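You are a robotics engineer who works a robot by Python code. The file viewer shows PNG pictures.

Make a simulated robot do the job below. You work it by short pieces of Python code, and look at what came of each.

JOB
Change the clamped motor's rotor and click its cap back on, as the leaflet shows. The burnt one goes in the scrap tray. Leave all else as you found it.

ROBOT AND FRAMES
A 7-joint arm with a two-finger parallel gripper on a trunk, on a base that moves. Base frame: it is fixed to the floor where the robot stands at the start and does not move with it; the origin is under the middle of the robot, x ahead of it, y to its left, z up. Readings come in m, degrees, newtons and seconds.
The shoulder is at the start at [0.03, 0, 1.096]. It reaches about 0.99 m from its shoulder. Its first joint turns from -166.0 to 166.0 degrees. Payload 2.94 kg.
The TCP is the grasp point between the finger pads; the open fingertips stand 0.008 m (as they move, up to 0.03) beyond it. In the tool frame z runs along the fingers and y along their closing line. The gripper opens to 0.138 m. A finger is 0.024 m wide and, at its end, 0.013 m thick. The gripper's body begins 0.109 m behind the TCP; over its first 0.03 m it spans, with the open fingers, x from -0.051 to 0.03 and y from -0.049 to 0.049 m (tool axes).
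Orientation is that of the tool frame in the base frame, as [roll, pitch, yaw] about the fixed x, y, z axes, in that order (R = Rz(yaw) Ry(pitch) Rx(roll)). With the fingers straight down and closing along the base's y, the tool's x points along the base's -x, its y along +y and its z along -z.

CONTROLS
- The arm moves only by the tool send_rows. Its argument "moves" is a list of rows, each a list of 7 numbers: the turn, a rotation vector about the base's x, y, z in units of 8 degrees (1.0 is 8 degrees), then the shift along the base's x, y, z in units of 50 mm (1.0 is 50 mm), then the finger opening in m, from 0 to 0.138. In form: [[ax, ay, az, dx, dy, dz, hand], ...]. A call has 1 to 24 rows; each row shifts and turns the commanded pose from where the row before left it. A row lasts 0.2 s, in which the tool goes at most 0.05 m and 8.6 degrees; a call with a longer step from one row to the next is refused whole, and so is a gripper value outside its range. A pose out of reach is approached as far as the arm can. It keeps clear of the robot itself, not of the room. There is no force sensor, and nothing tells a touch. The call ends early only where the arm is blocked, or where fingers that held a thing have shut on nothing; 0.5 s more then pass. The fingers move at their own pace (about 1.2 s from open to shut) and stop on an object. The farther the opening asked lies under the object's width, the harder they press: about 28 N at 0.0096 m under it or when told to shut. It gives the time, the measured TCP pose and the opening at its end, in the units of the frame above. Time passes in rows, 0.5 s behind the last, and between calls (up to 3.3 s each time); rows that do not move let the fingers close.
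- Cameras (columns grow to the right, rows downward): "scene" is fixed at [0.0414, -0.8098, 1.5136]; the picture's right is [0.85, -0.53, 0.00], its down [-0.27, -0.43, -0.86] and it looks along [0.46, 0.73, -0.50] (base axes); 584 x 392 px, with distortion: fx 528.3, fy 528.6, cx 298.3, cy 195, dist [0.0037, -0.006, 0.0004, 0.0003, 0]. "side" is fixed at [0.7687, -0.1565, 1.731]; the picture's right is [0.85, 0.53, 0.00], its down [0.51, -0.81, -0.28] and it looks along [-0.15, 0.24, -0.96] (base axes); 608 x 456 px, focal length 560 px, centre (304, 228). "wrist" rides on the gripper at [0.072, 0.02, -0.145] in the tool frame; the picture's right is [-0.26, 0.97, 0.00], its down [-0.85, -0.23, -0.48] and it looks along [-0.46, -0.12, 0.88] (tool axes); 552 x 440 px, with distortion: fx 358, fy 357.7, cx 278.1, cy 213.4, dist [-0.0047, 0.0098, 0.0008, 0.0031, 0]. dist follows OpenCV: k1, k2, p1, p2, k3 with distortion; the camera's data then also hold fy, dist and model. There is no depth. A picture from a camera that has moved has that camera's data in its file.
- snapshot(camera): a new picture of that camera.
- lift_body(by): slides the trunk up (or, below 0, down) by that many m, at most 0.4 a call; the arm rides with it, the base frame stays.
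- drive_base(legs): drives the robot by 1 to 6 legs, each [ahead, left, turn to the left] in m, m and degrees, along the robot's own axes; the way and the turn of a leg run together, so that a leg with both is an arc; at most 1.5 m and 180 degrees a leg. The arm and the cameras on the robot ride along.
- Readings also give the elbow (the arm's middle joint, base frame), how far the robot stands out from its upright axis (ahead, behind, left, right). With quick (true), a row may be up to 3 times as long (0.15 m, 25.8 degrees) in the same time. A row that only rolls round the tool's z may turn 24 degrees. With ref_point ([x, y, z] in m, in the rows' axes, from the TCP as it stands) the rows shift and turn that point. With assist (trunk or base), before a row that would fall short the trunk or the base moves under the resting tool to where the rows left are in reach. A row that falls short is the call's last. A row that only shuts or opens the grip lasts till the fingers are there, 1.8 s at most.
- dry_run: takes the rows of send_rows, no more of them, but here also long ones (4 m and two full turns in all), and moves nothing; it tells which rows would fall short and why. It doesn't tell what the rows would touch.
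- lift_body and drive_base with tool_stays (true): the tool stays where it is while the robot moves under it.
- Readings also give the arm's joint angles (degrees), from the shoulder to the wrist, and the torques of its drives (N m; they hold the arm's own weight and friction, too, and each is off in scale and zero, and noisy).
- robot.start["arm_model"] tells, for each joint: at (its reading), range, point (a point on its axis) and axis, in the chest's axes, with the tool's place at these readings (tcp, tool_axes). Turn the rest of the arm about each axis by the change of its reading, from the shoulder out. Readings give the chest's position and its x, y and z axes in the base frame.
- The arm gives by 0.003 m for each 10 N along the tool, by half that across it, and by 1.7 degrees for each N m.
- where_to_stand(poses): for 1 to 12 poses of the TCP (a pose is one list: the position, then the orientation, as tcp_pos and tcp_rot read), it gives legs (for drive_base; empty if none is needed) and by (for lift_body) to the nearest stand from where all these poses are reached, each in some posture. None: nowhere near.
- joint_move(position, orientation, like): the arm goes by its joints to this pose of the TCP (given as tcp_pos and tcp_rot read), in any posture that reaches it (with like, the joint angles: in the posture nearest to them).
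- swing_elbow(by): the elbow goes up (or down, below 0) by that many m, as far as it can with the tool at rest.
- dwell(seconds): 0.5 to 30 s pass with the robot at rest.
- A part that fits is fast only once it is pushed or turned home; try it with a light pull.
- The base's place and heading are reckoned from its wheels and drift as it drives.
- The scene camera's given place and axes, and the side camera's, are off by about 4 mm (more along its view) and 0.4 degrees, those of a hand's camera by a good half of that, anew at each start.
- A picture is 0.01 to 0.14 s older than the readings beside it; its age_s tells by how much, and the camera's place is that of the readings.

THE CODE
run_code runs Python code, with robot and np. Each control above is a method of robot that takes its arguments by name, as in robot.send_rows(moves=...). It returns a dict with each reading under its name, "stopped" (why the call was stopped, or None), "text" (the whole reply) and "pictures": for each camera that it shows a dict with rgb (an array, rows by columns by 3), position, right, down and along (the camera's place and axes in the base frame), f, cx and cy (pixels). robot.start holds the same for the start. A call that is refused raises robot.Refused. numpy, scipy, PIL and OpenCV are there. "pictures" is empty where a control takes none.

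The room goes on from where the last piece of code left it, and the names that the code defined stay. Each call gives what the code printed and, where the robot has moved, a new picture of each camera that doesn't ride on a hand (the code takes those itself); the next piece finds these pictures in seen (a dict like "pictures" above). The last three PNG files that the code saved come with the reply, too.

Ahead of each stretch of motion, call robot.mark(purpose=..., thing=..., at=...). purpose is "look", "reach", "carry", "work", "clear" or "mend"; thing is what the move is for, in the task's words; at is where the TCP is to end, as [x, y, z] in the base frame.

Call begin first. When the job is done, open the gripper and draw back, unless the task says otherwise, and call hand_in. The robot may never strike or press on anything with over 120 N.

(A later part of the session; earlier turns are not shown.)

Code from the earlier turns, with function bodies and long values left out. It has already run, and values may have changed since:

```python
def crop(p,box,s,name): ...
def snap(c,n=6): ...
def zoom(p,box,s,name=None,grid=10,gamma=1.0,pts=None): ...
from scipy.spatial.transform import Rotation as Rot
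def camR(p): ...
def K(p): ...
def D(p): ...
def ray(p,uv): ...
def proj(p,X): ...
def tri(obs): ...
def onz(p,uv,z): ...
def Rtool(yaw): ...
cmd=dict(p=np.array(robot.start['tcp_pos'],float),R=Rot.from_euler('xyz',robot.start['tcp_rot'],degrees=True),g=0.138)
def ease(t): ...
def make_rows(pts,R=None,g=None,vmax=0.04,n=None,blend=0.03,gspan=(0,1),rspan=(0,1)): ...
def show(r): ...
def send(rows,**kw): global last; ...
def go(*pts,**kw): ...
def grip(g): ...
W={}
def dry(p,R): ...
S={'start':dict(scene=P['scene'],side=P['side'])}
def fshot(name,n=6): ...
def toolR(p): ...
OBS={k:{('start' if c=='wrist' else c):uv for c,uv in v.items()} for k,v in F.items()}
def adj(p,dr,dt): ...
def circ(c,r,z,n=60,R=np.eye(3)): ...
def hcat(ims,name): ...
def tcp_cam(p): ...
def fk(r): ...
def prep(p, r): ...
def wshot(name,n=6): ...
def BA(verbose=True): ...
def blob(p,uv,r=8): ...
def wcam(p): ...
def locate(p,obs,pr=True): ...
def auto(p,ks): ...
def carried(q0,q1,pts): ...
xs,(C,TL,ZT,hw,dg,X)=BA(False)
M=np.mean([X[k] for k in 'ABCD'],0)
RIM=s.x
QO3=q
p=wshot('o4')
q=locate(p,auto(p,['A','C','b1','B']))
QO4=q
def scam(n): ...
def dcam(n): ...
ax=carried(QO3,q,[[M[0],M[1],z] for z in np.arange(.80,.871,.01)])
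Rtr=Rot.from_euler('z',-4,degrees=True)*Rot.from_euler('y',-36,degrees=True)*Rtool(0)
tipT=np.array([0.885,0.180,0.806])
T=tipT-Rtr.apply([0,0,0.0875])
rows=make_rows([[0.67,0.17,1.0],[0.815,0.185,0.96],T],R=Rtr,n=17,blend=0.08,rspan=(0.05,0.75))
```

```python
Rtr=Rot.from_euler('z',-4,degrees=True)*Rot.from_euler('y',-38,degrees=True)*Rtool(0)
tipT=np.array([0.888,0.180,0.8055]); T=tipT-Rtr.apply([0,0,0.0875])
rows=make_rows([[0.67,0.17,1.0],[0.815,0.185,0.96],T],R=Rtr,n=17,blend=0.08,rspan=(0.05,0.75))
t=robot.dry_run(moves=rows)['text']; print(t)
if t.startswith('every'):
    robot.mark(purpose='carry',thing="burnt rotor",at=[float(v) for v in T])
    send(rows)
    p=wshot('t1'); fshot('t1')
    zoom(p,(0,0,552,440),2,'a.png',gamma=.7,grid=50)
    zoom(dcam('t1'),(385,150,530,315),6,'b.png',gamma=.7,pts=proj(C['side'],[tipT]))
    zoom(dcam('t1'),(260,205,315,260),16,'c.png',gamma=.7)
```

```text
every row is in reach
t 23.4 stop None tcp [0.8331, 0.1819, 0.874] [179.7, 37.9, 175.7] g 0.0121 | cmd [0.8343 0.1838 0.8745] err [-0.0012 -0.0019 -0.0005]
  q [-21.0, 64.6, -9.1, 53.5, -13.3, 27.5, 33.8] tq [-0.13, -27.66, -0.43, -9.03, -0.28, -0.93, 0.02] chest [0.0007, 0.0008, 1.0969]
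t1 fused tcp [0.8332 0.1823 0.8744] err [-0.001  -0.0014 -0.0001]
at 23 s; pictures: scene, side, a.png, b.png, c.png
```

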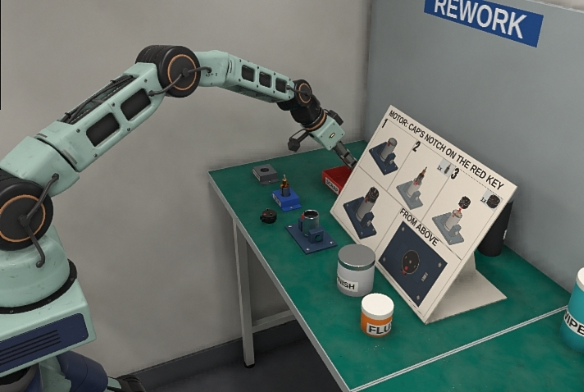

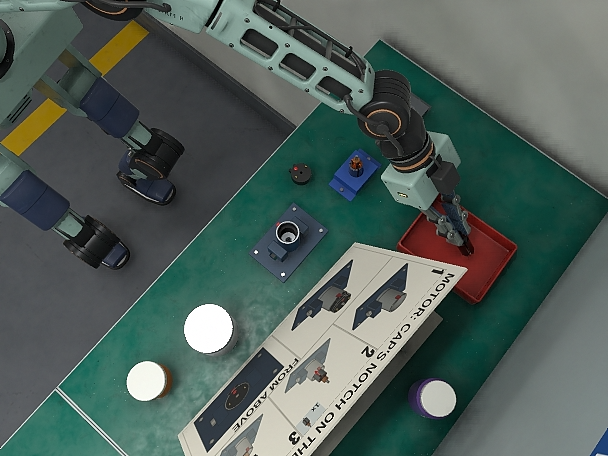

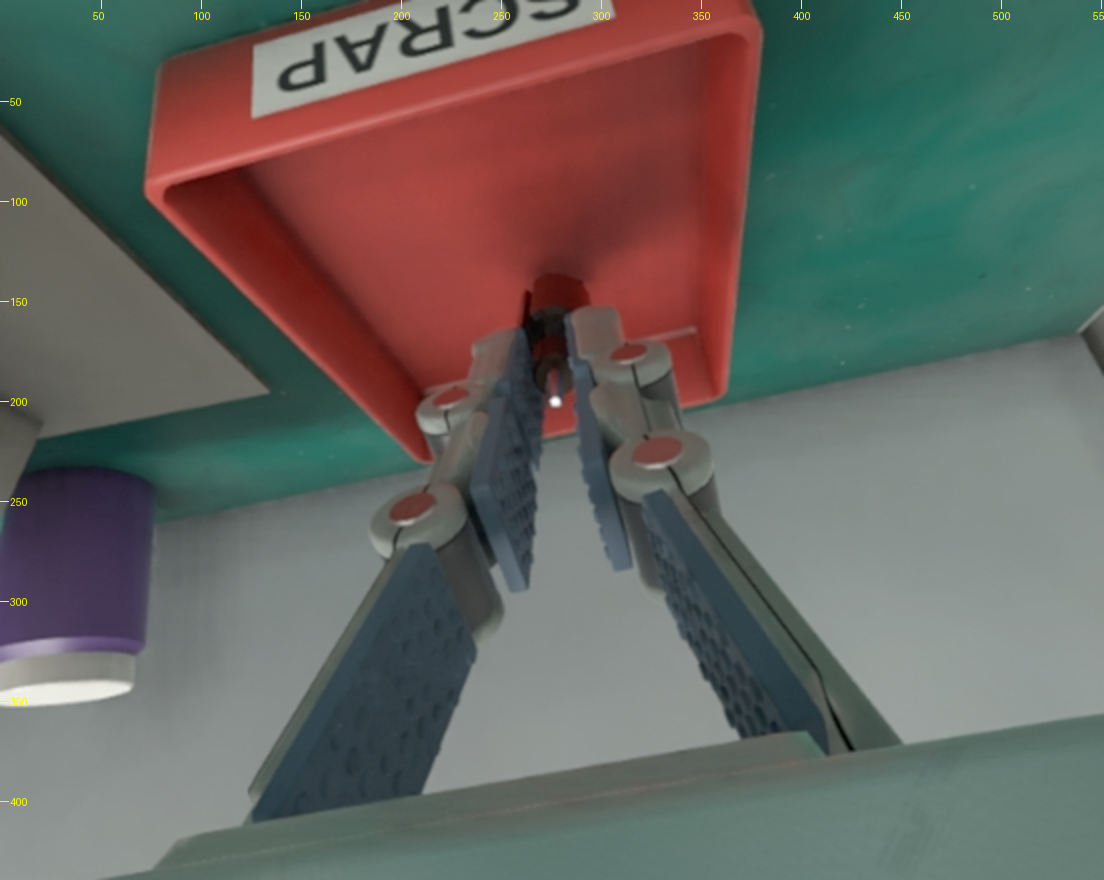

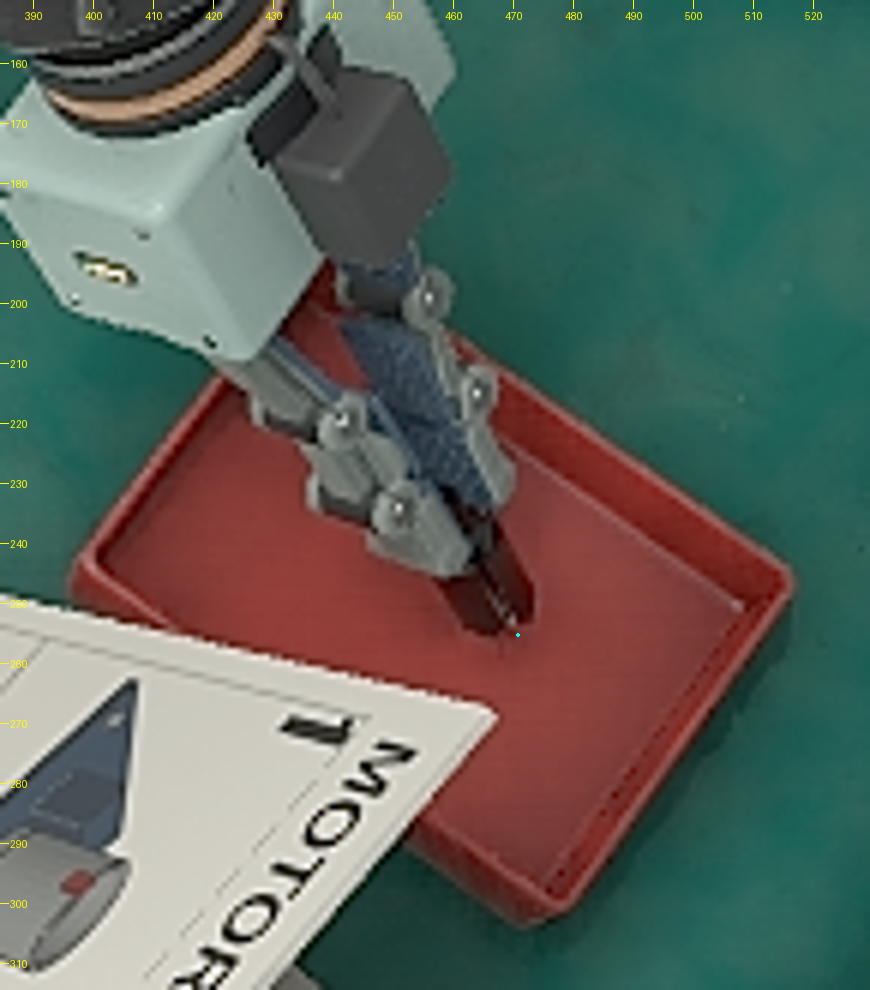

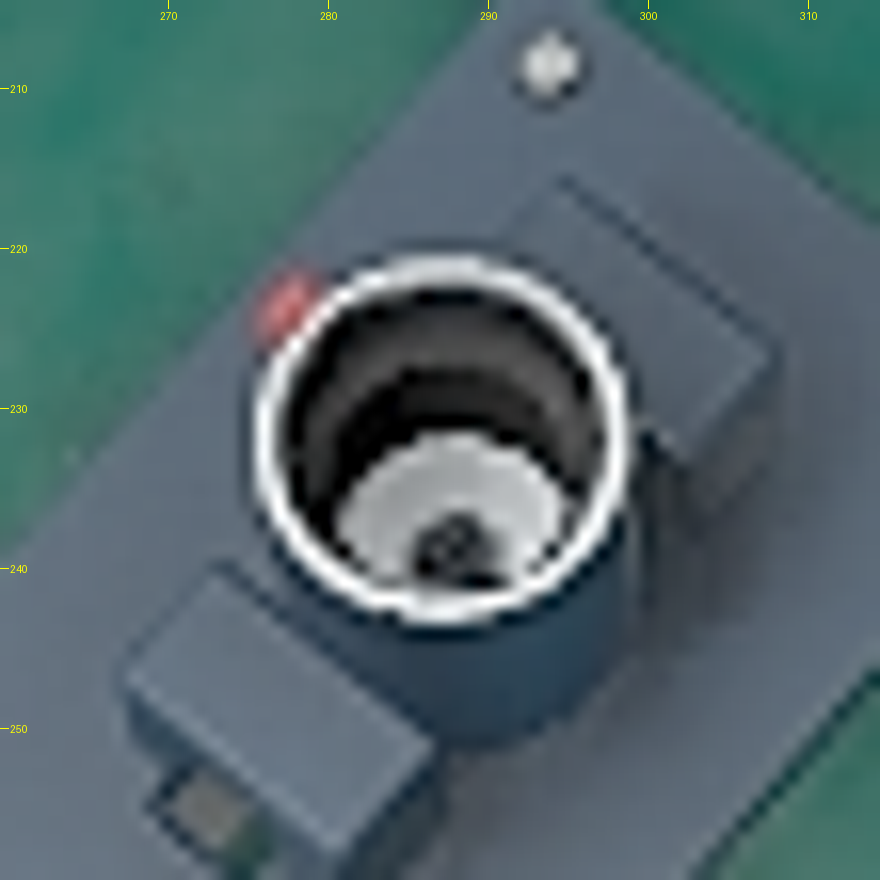

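```python
robot.mark(purpose='clear',thing="burnt rotor",at=[float(v) for v in cmd['p']])
grip(0.026)
p=wshot('t2')
def axframe(d):
    d=d/np.linalg.norm(d); a=np.cross([0,1,0],d); a/=np.linalg.norm(a); return a,np.cross(d,a),d
def ring(c,d,r,n=40):
    a,b,d=axframe(d); t=np.linspace(0,2*np.pi,n,endpoint=False); return c+r*(np.outer(np.cos(t),a)+np.outer(np.sin(t),b))
def rotor_pts(com,d,rc=.0115,top=.0215,bot=.055):
    d=d/np.linalg.norm(d)
    return np.vstack([com+d*.0146,ring(com,d,.0057,20),ring(com-d*top,d,rc),ring(com-d*.045,d,rc),ring(com-d*bot,d,rc),com-d*.0665])
d=np.array([-.052,-.015,1]); pts=rotor_pts(X['ncom'],d)
hcat([zoom(C['c2'],(395,245,485,370),7,gamma=.6,pts=proj(C['c2'],pts)),zoom(C['start'],(312,252,358,308),15,gamma=.6,pts=proj(C['start'],pts))],'a.png')
hcat([zoom(C['h1'],(465,55,550,110),10,gamma=.6,pts=proj(C['h1'],pts)),zoom(C['scene'],(272,168,297,200),20,gamma=.6,pts=proj(C['scene'],pts))],'b.png')
pts=carried(QO3,QO4,rotor_pts(X['ocom'],np.array([0,0,1.])))
hcat([zoom(QO4,(245,120,310,210),10,gamma=.6,pts=proj(QO4,pts)),zoom(scam('o4'),(298,172,323,210),20,gamma=.6,pts=proj(scam('o4'),pts))],'c.png')
```

```text
t 24.0 stop None tcp [0.8335, 0.1824, 0.8743] [179.7, 37.9, 175.7] g 0.0262 | cmd [0.8343 0.1838 0.8745] err [-0.0008 -0.0014 -0.0002]
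  q [-21.0, 64.7, -9.1, 53.2, -13.3, 27.7, 33.7] tq [-0.08, -27.53, -0.83, -8.28, -0.32, -1.0, 0.04] chest [0.0006, 0.0008, 1.0969]
t2 fused tcp [0.8337 0.1827 0.8748] err [-0.0006 -0.0011  0.0003]
at 25 s; pictures: scene, side, a.png, b.png, c.png
```

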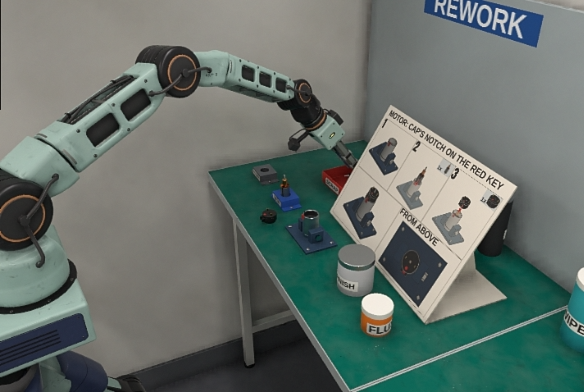

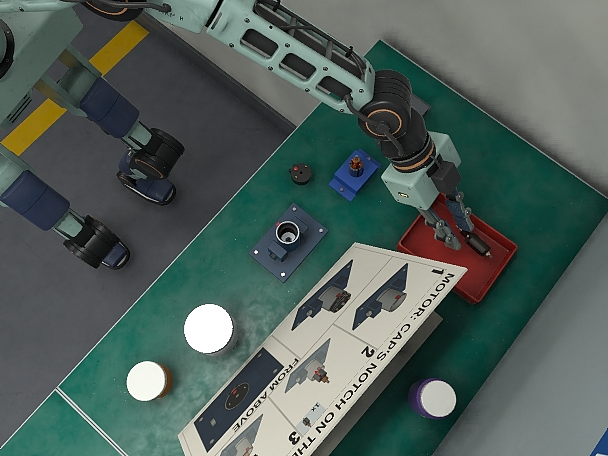

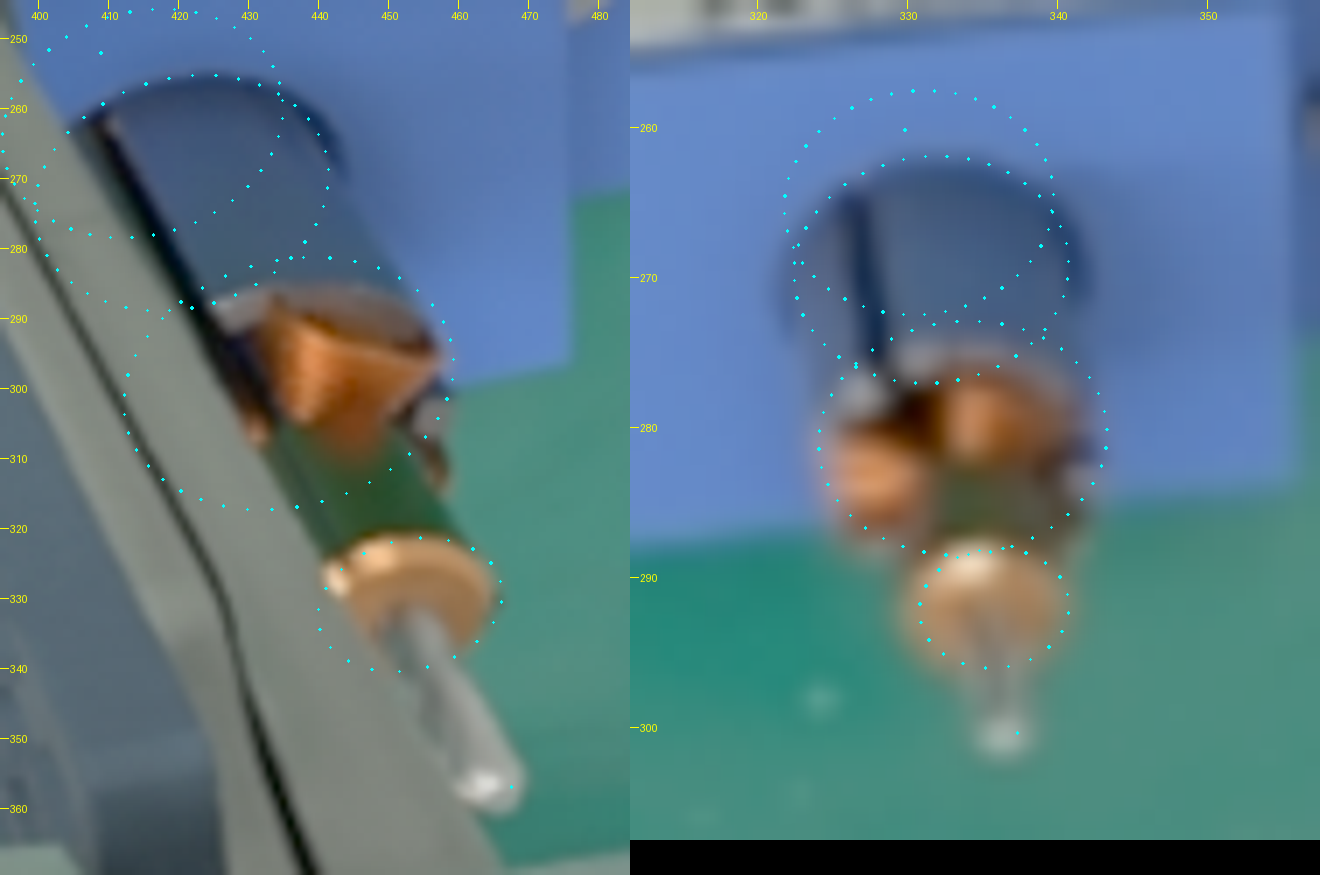

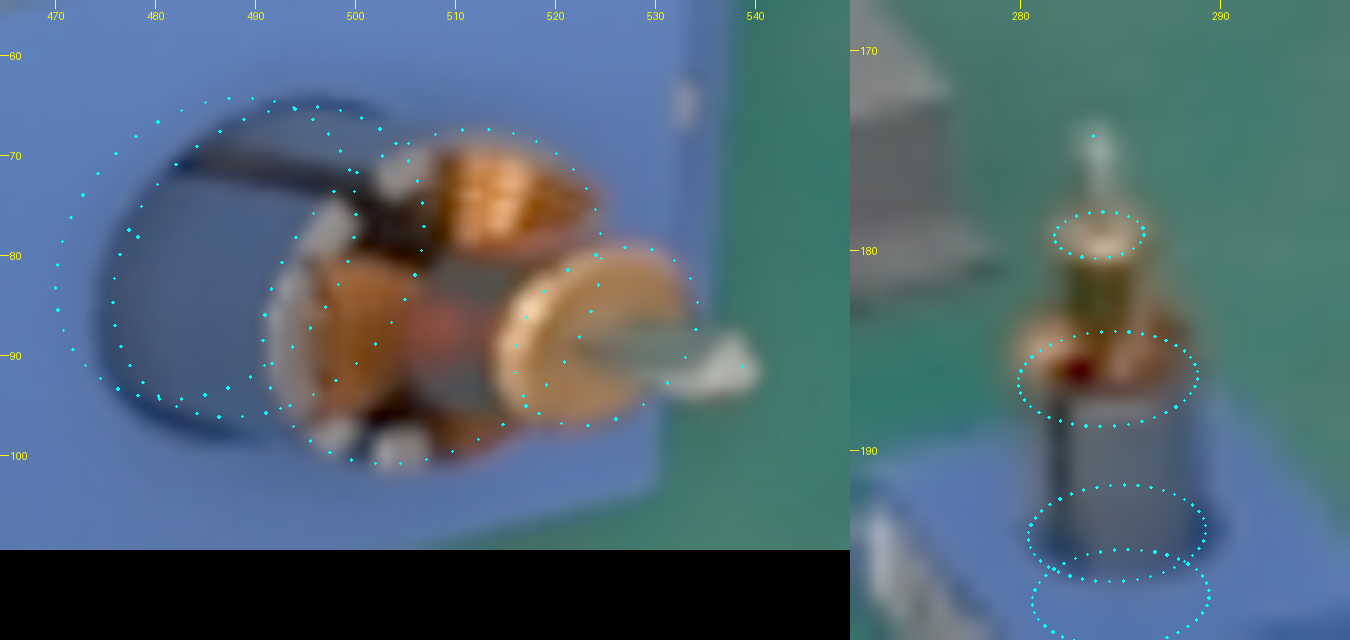

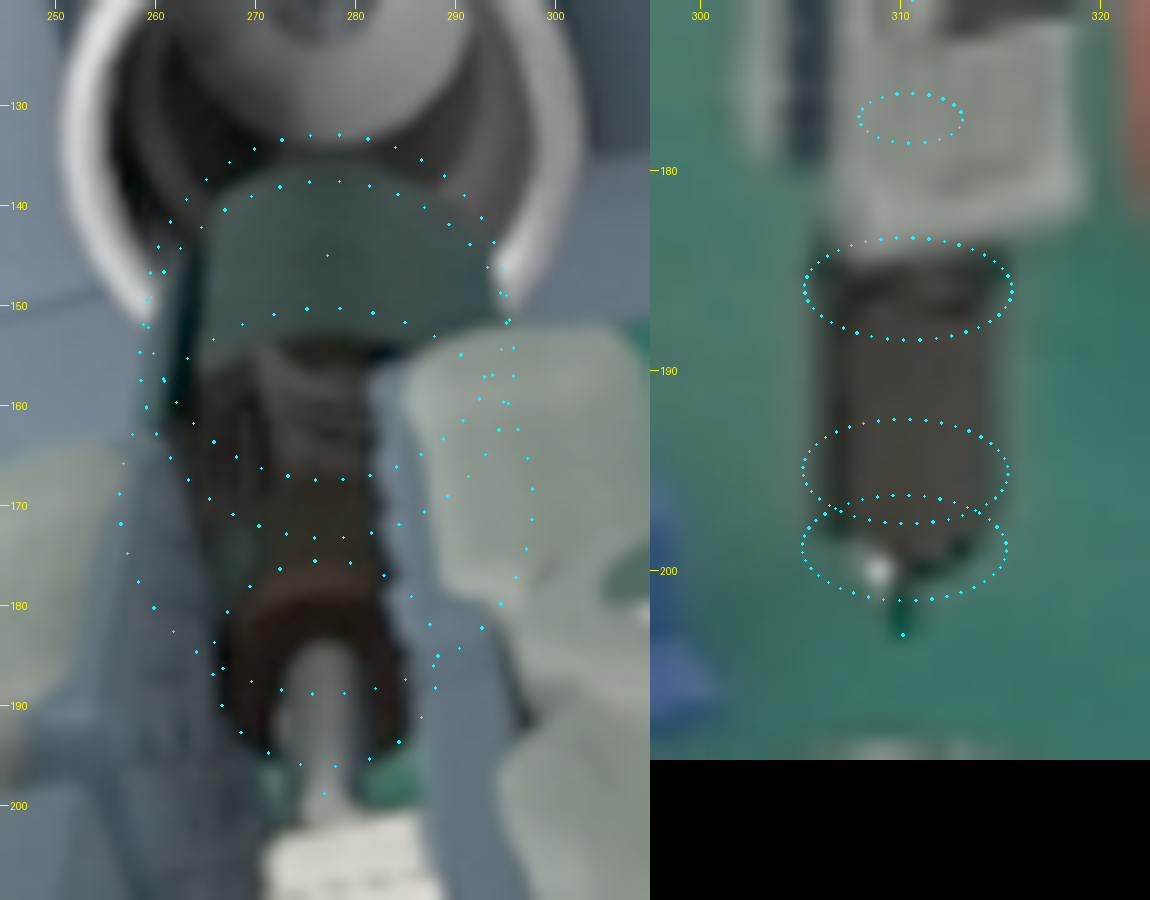

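```python
def rotor_pts(com,d,rc=.011,top=.019,bot=.050):
    d=d/np.linalg.norm(d)
    return np.vstack([com+d*.0146,ring(com,d,.0057,20),ring(com-d*top,d,rc),ring(com-d*bot,d,rc),com-d*.0665])
def lean(d):
    d=d/np.linalg.norm(d); a=np.cross([0,0,1],d); return Rot.from_rotvec(a/np.linalg.norm(a)*np.arccos(d[2]))
dn=np.array([-.050,-.020,1]); dn/=np.linalg.norm(dn); Rn=lean(dn)*Rtool(-7.8)
H=X['ncom']+dn*0.055+[0.0007,0,0.001]
rows=make_rows([[0.775,0.19,0.955],H+dn*0.04,H],R=Rn,n=14,blend=0.05,rspan=(0.2,0.85),g=0.022,gspan=(.3,.4))
t=robot.dry_run(moves=rows)['text']; print(t)
if t.startswith('every'):
    robot.mark(purpose='reach',thing="new rotor",at=[float(v) for v in X['ncom']+dn*.0215])
    send(rows)
    p=wshot('n1'); fshot('n1')
    zoom(p,(0,0,552,440),2,'a.png',gamma=.7,grid=50,pts=proj(wcam(p),list(X.values())))
    q=locate(p,auto(p,['b1','b2','A','B','g1'])); QN1=q
    zoom(q,(235,100,325,200),11,'b.png',gamma=.7,pts=proj(q,rotor_pts(X['ncom'],dn)))
```

```text
every row is in reach
t 28.0 stop None tcp [0.6383, 0.2024, 0.9207] [178.4, 2.6, 172.1] g 0.0231 | cmd [0.64   0.2031 0.9217] err [-0.0017 -0.0007 -0.001 ]
  q [-17.2, 49.1, 2.0, 65.4, -1.4, 62.5, 26.9] tq [-0.34, -23.55, 0.74, -8.48, -0.03, -0.12, 0.0] chest [0.0006, 0.0008, 1.0969]
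n1 fused tcp [0.6385 0.2026 0.9212] err [-0.0015 -0.0005 -0.0004]
located [0.6382 0.2035 0.921 ] [178.2695   2.6426 172.1209] res px [-0.08 -0.29  0.18  0.22  0.   -0.13  0.1   0.19 -0.09 -0.11]
at 28 s; pictures: scene, side, a.png, b.png
```

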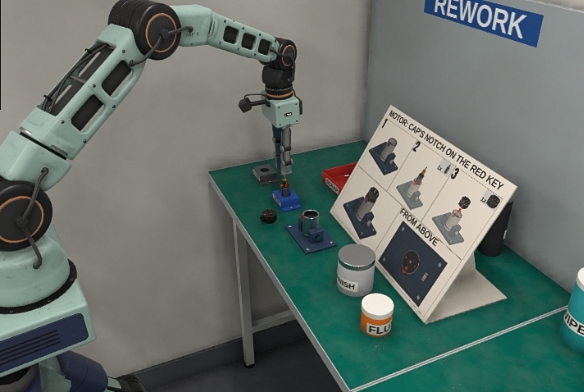

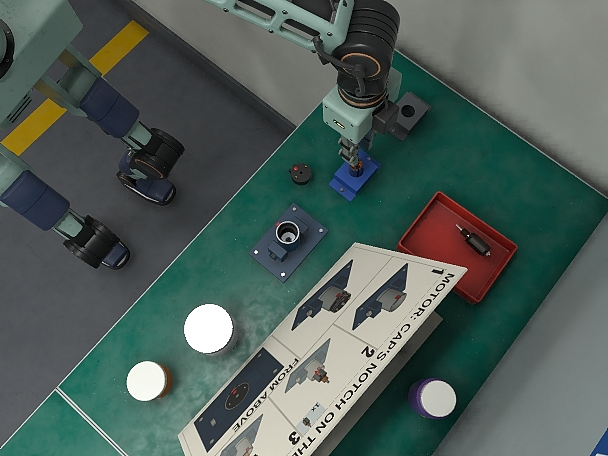

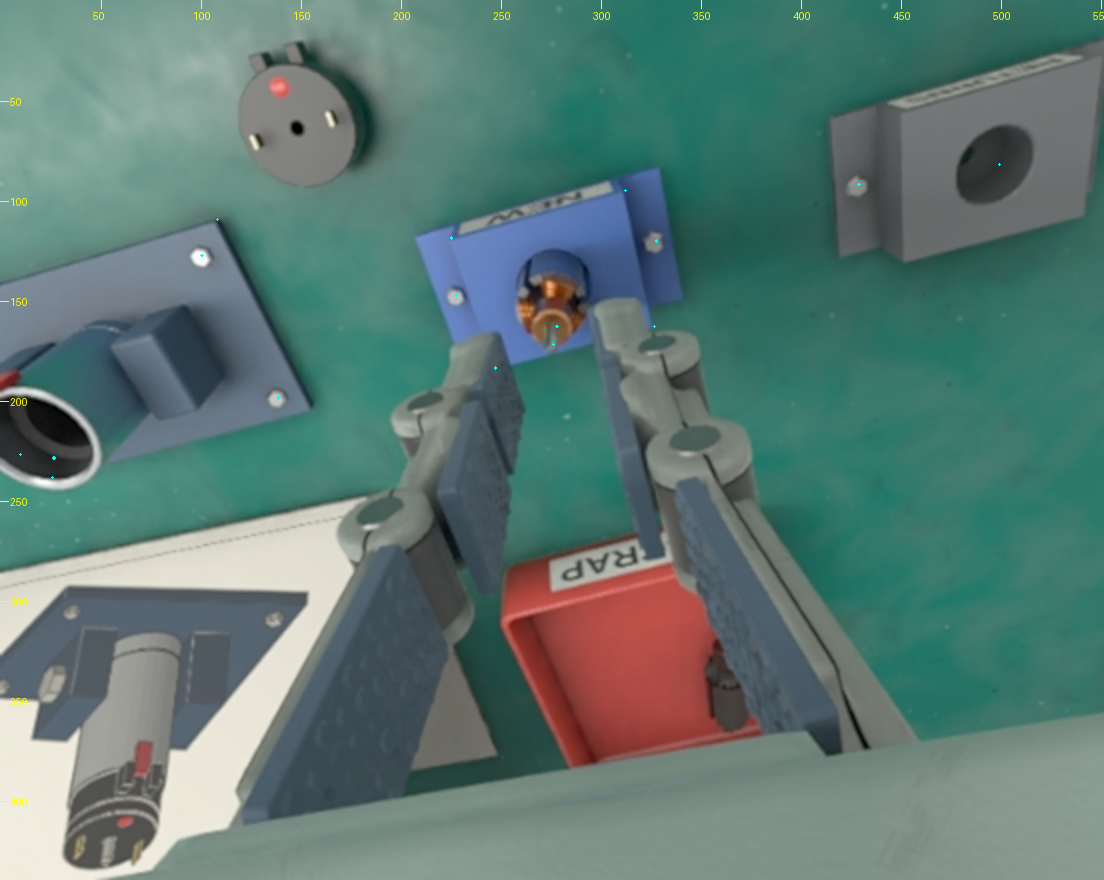

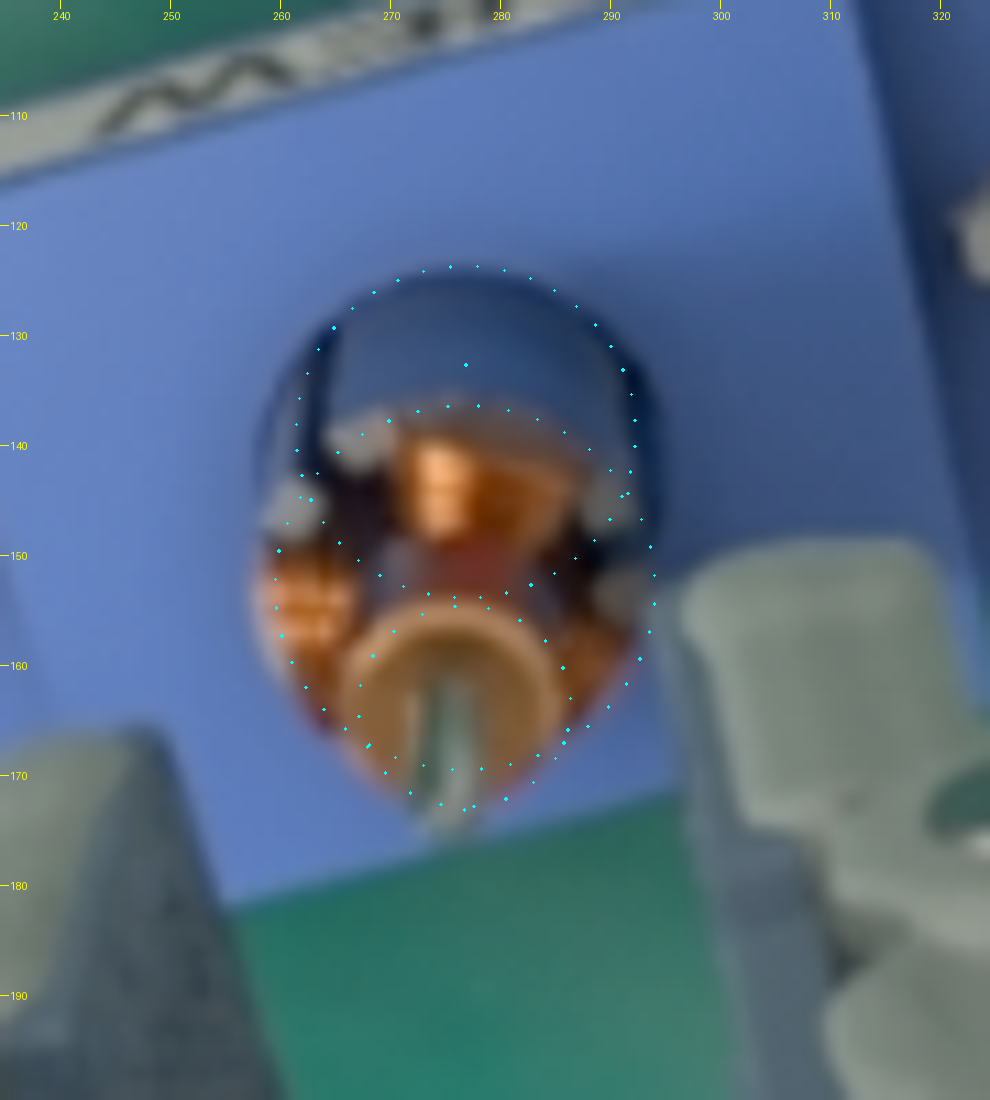

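```python
for k,uv in auto(W['n1'],['b1','b2','A','B','g1']).items(): OBS[k]['n1']=uv
OBS['ncom']['n1']=(275.6,163.8); OBS['ntip']['n1']=(275.3,172.8); OBS['ncom']['c2']=(452.8,331.5)
xs,(C,TL,ZT,hw,dg,X)=BA(False); M=np.mean([X[k] for k in 'ABCD'],0)
for k in ['mtip','ocom','key','ntip','ncom']: print(k,X[k])
print(M,np.mean([X['bc%d'%i] for i in (1,2,3,4)],0),(X['b1']+X['b2'])/2)
t,R=TL['n1']; print(t,-R[:,2],'com in tool',R.T@(X['ncom']-t),'tip in tool',R.T@(X['ntip']-t))
G=X['ncom']+dn*0.0213
go(cmd['p']+G-t,n=5,g=0.018)
p=wshot('n2'); q=locate(p,auto(p,['b1','b2','A','B','g1'])); QN2=q
print('com in tool',q['Rt'].T@(X['ncom']-q['t']),'tip in tool',q['Rt'].T@(X['ntip']-q['t']))
zoom(q,(225,115,335,225),10,'b.png',gamma=.7,pts=proj(q,rotor_pts(X['ncom'],dn)))
```

```text
mtip [0.6115 0.0374 0.8863]
ocom [0.6113 0.0372 0.8717]
key [0.5917 0.0404 0.8655]
ntip [0.6409 0.203  0.8804]
ncom [0.6416 0.2036 0.8664]
[0.6116 0.0373 0.8071] [0.6451 0.2044 0.8213] [0.6452 0.2045 0.8037]
[0.6383 0.2032 0.9211] [-0.0496 -0.0237  0.9985] com in tool [-0.0007 -0.0009  0.0548] tip in tool [-0.0007 -0.0012  0.0407]
t 29.4 stop None tcp [0.6408, 0.2033, 0.8869] [178.4, 2.5, 172.1] g 0.0187 | cmd [0.6422 0.203  0.8882] err [-0.0014  0.0003 -0.0013]
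  q [-17.1, 51.9, 1.9, 65.9, -1.4, 59.3, 26.8] tq [-0.57, -23.91, 1.05, -7.48, -0.01, -0.13, 0.01] chest [0.0006, 0.0008, 1.0969]
n2 fused tcp [0.6415 0.2028 0.8873] err [-0.0007 -0.0002 -0.0009]
located [0.6412 0.2031 0.8874] [178.317    2.5244 172.1458] res px [-0.03 -0.23 -0.11  0.06 -0.01 -0.04  0.08  0.18  0.1  -0.04]
com in tool [ 0.0006 -0.0001  0.021 ] tip in tool [ 0.0006 -0.0003  0.0069]
at 29 s; pictures: scene, side, b.png
```

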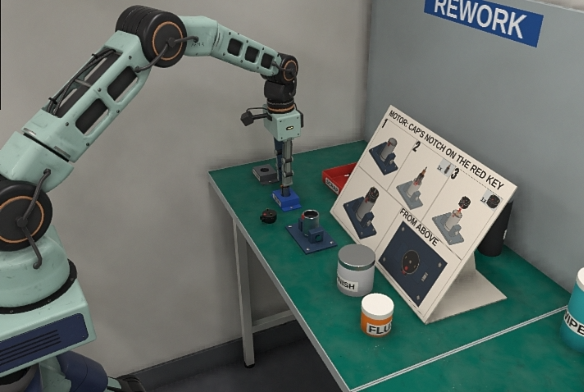

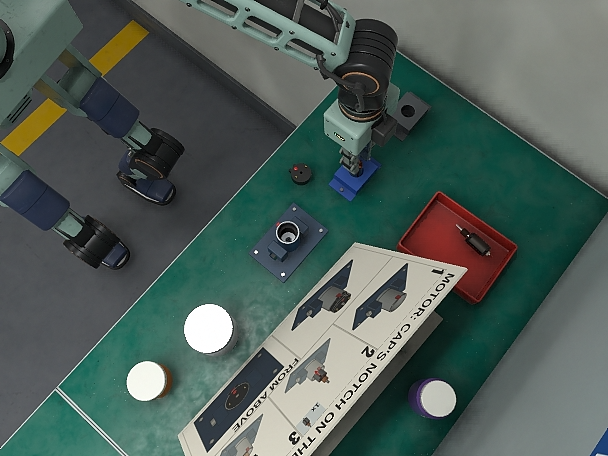

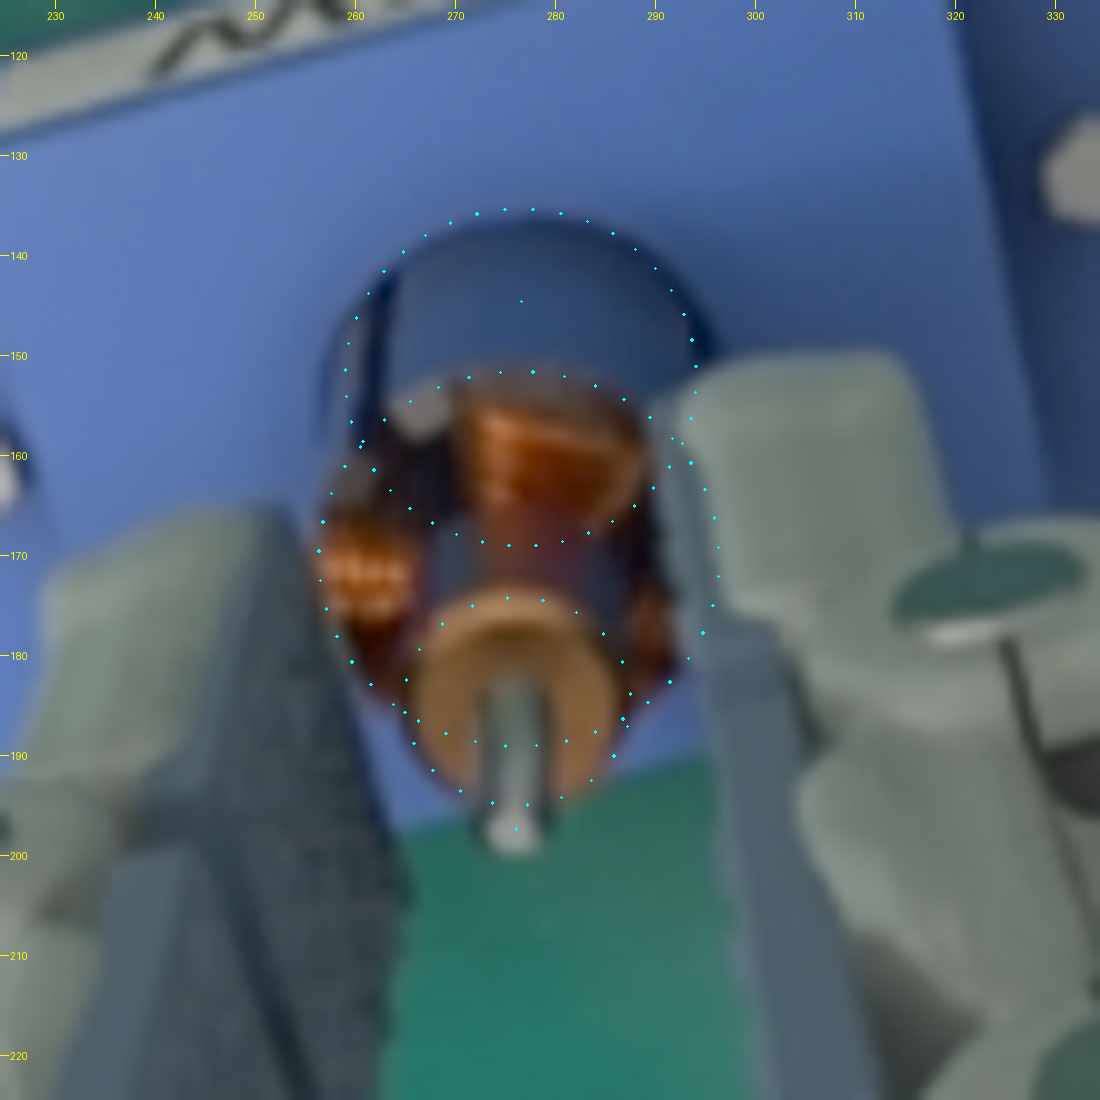

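```python
grip(0.0)
p=wshot('n3'); q=locate(p,auto(p,['b1','b2','A','B','g1'])); QN3=q
QO3=locate(W['o3'],auto(W['o3'],['A','C','b1','B']))
REF=rotor_pts(X['ocom'],np.array([0,0,1.]))
hcat([zoom(q,(245,120,310,215),10,gamma=.6,pts=proj(q,carried(QO3,q,REF))),zoom(W['o4'],(245,120,310,215),10,gamma=.6,pts=proj(q,carried(QO3,q,REF)))],'a.png')
```

```text
t 29.9 stop None tcp [0.6409, 0.2034, 0.8866] [178.4, 2.5, 172.1] g 0.0118 | cmd [0.6422 0.203  0.8882] err [-0.0013  0.0004 -0.0016]
  q [-17.1, 51.9, 1.9, 65.9, -1.4, 59.3, 26.8] tq [-0.23, -24.53, 1.09, -7.77, -0.02, -0.07, 0.03] chest [0.0006, 0.0008, 1.0969]
n3 fused tcp [0.6416 0.2029 0.8871] err [-0.0007 -0.0001 -0.0011]
located [0.6413 0.2031 0.8872] [178.3115   2.5293 172.1409] res px [-0.06 -0.2  -0.1   0.06  0.01 -0.05  0.06  0.18  0.11 -0.04]
located [0.6111 0.0371 0.8925] [179.9265   0.1589 171.991 ] res px [-0.01  0.03 -0.03  0.04 -0.06 -0.06  0.17  0.03]
at 30 s; pictures: scene, side, a.png
```

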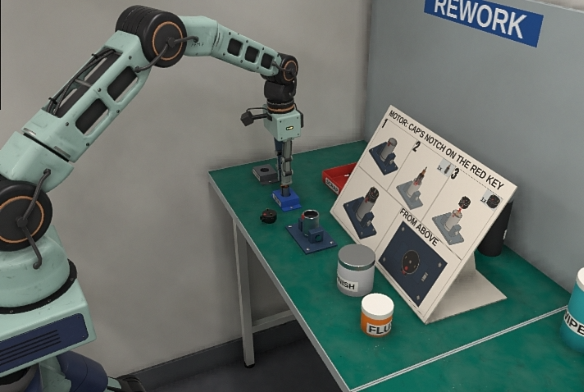

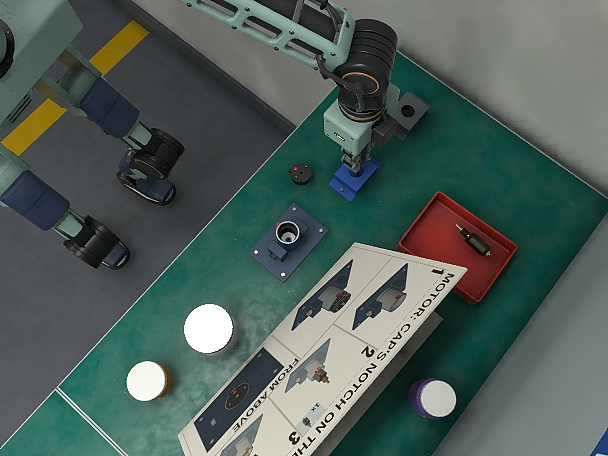

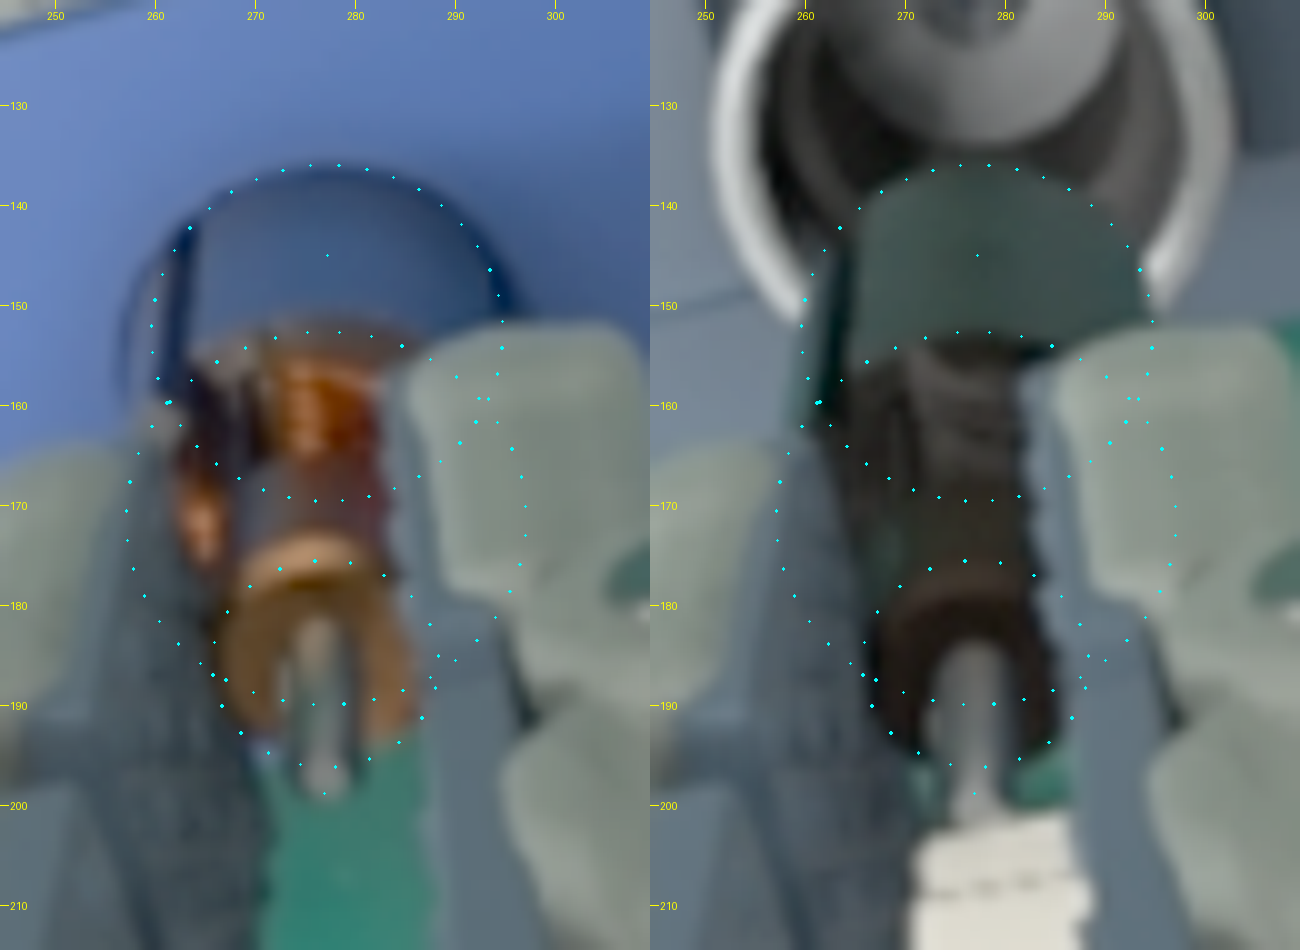

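```python
robot.mark(purpose='carry',thing="new rotor",at=[0.612,0.0372,0.8925])
go(cmd['p']+dn*0.10,[0.6128,0.0370,0.992],[0.6128,0.0370,0.966],R=Rtool(-7.8),n=16,blend=0.045,rspan=(0.35,0.8))
p=wshot('n4'); fshot('n4'); q=locate(p,auto(p,['A','C','b1','B','D'])); QN4=q
pts=carried(QO3,q,REF)
hcat([zoom(q,(245,100,310,215),9,gamma=.6,pts=proj(q,pts)),zoom(W['o4'],(245,100,310,215),9,gamma=.6,pts=proj(q,pts))],'a.png')
hcat([zoom(scam('n4'),(295,172,325,225),18,gamma=.6,pts=proj(scam('n4'),pts)),zoom(scam('o4'),(295,172,325,225),18,gamma=.6,pts=proj(scam('o4'),carried(QO3,QO4,REF)))],'b.png')
```

```text
t 33.5 stop None tcp [0.6104, 0.0375, 0.9662] [-179.9, 0.1, 172.2] g 0.0118 | cmd [0.6128 0.037  0.966 ] err [-0.0024  0.0005  0.0002]
  q [-3.4, 38.5, 0.5, 76.9, -0.5, 64.5, 11.9] tq [-0.3, -21.37, 0.58, -8.08, -0.03, 0.01, 0.09] chest [0.0007, 0.0008, 1.0969]
n4 fused tcp [0.611  0.0376 0.966 ] err [-0.0018  0.0006  0.    ]
located [0.6108 0.0373 0.9663] [-179.9517    0.142   172.242 ] res px [ 0.    0.02 -0.05  0.02  0.08 -0.08  0.05  0.08 -0.2   0.  ]
at 34 s; pictures: scene, side, a.png, b.png
```

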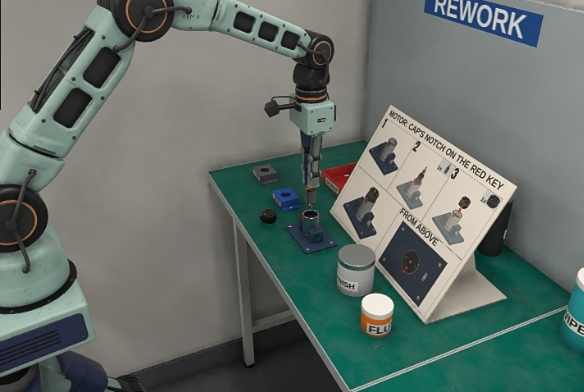

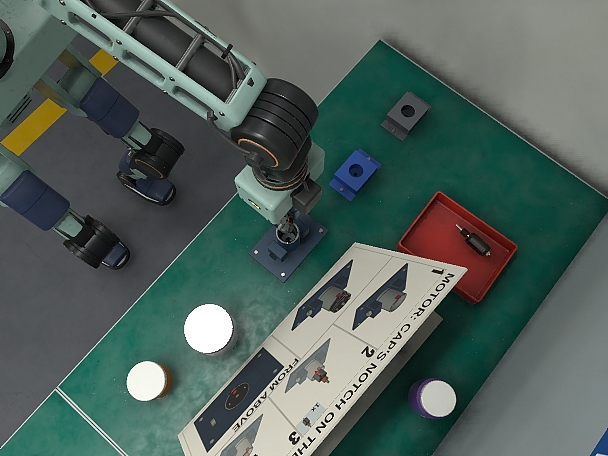

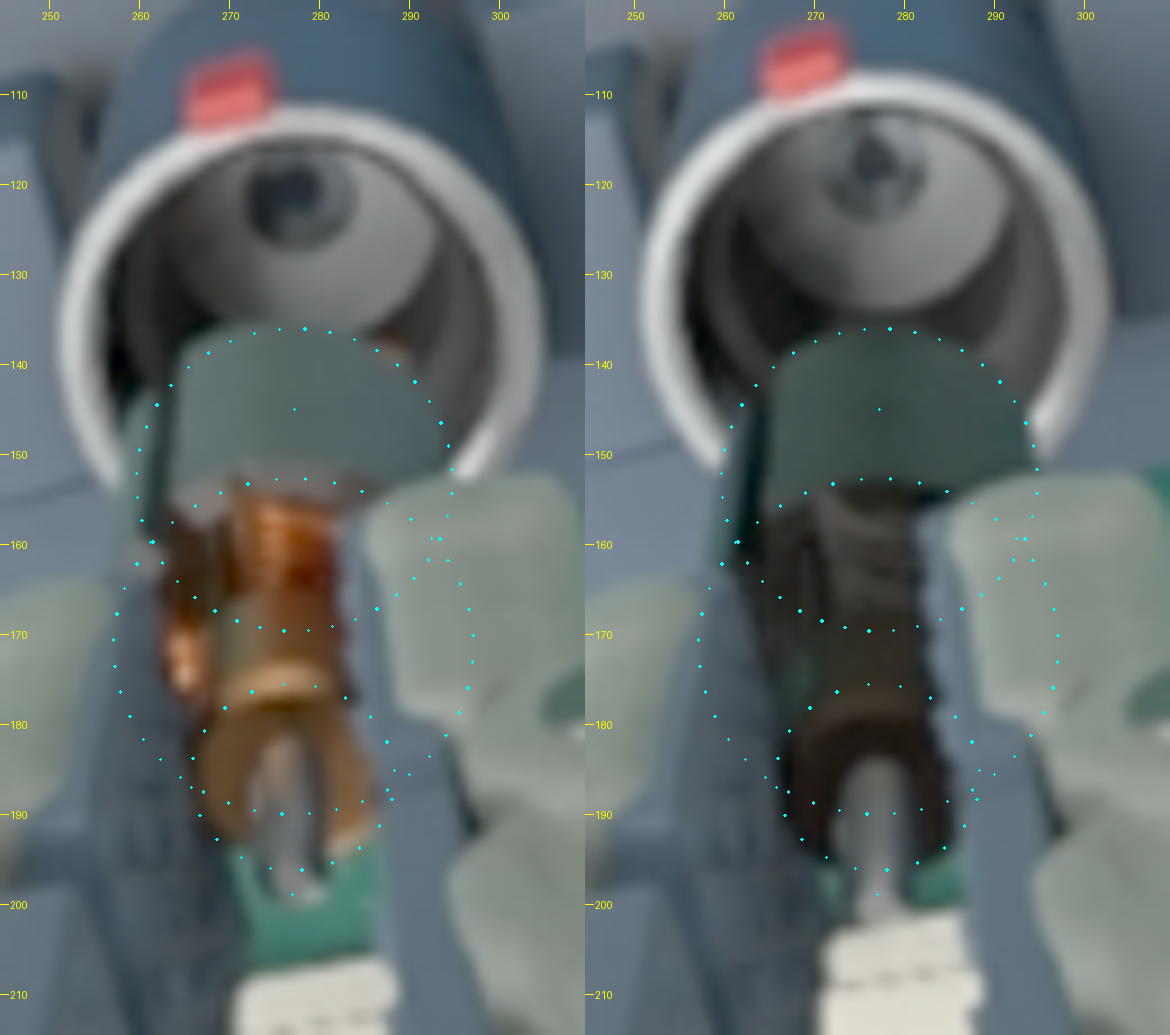

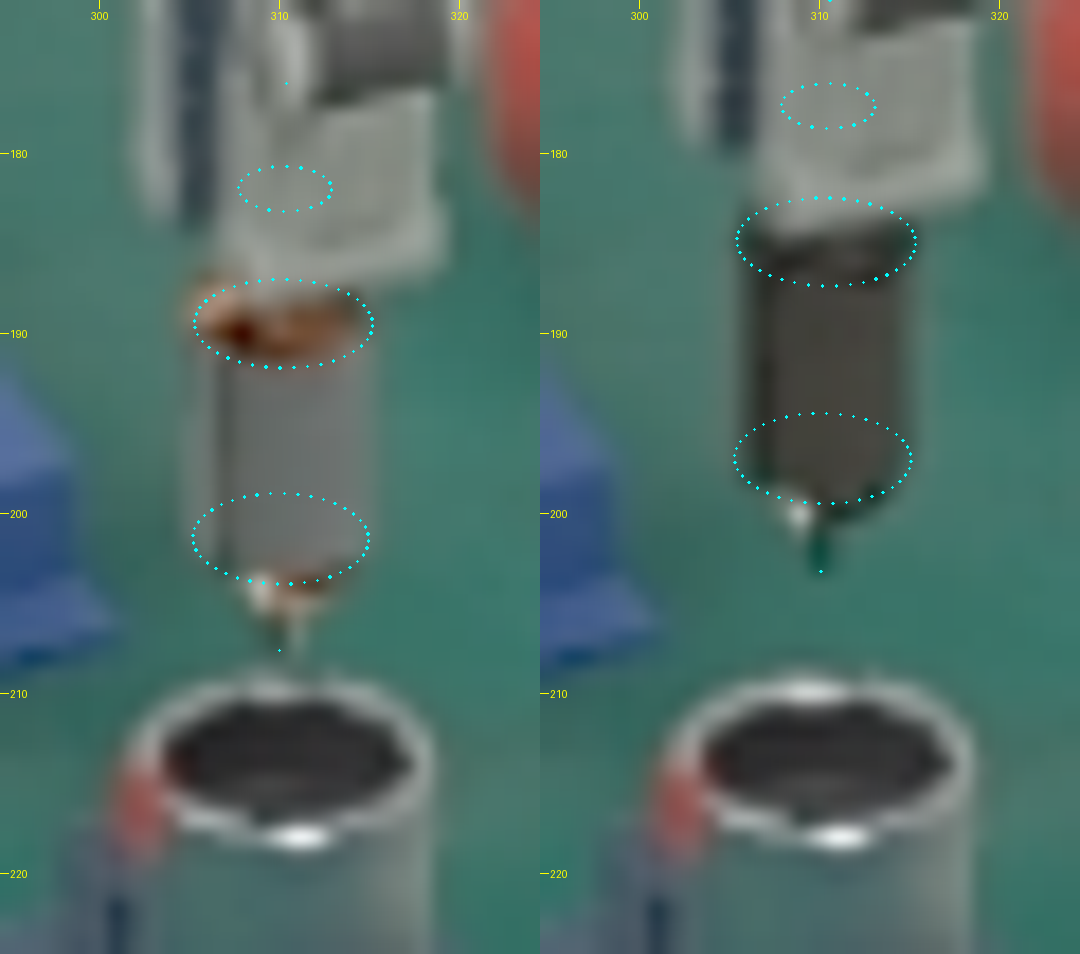

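```python
go(cmd['p']+[0.0015,0.0001,-0.02],cmd['p']+[0.0015,0.0001,-0.060],R=Rot.from_euler('y',0.6,degrees=True)*cmd['R'],rspan=(0,.45),n=9)
p=wshot('n5'); q=locate(p,auto(p,['A','C','b1','B'])); QN5=q
pts=carried(QO3,q,REF)
hcat([zoom(q,(235,110,320,215),8,gamma=.6,pts=proj(q,pts)),zoom(W['n4'],(235,110,320,215),8,gamma=.6,pts=proj(q,pts))],'a.png')
print('com',q['t']+q['Rt']@[.0009,0,.021],'low',q['t']+q['Rt']@[0.0,-0.0004,.0875],M)
print('old in tool',QO3['Rt'].T@(X['ocom']-QO3['t']),QO3['Rt'].T@([M[0],M[1],.805]-QO3['t']))
```

```text
t 35.6 stop None tcp [0.612, 0.0366, 0.9058] [179.9, -0.3, 172.1] g 0.0118 | cmd [0.6143 0.0371 0.906 ] err [-0.0023 -0.0005 -0.0002]
  q [-3.1, 43.2, 0.6, 79.2, -0.3, 57.9, 11.6] tq [-0.68, -22.7, 0.64, -7.39, -0.01, -0.03, 0.04] chest [0.0007, 0.0008, 1.0969]
n5 fused tcp [0.6129 0.0364 0.9052] err [-0.0014 -0.0007 -0.0008]
located [0.6126 0.0366 0.9056] [179.8009  -0.2964 172.1881] res px [-0.02  0.08 -0.11  0.02  0.12 -0.16  0.02  0.  ]
com [0.6116 0.0368 0.8846] low [0.6121 0.0365 0.8181] [0.6116 0.0373 0.8071]
old in tool [-0.0001  0.0002  0.0208] [-0.0002  0.0001  0.0875]
at 36 s; pictures: scene, side, a.png
```

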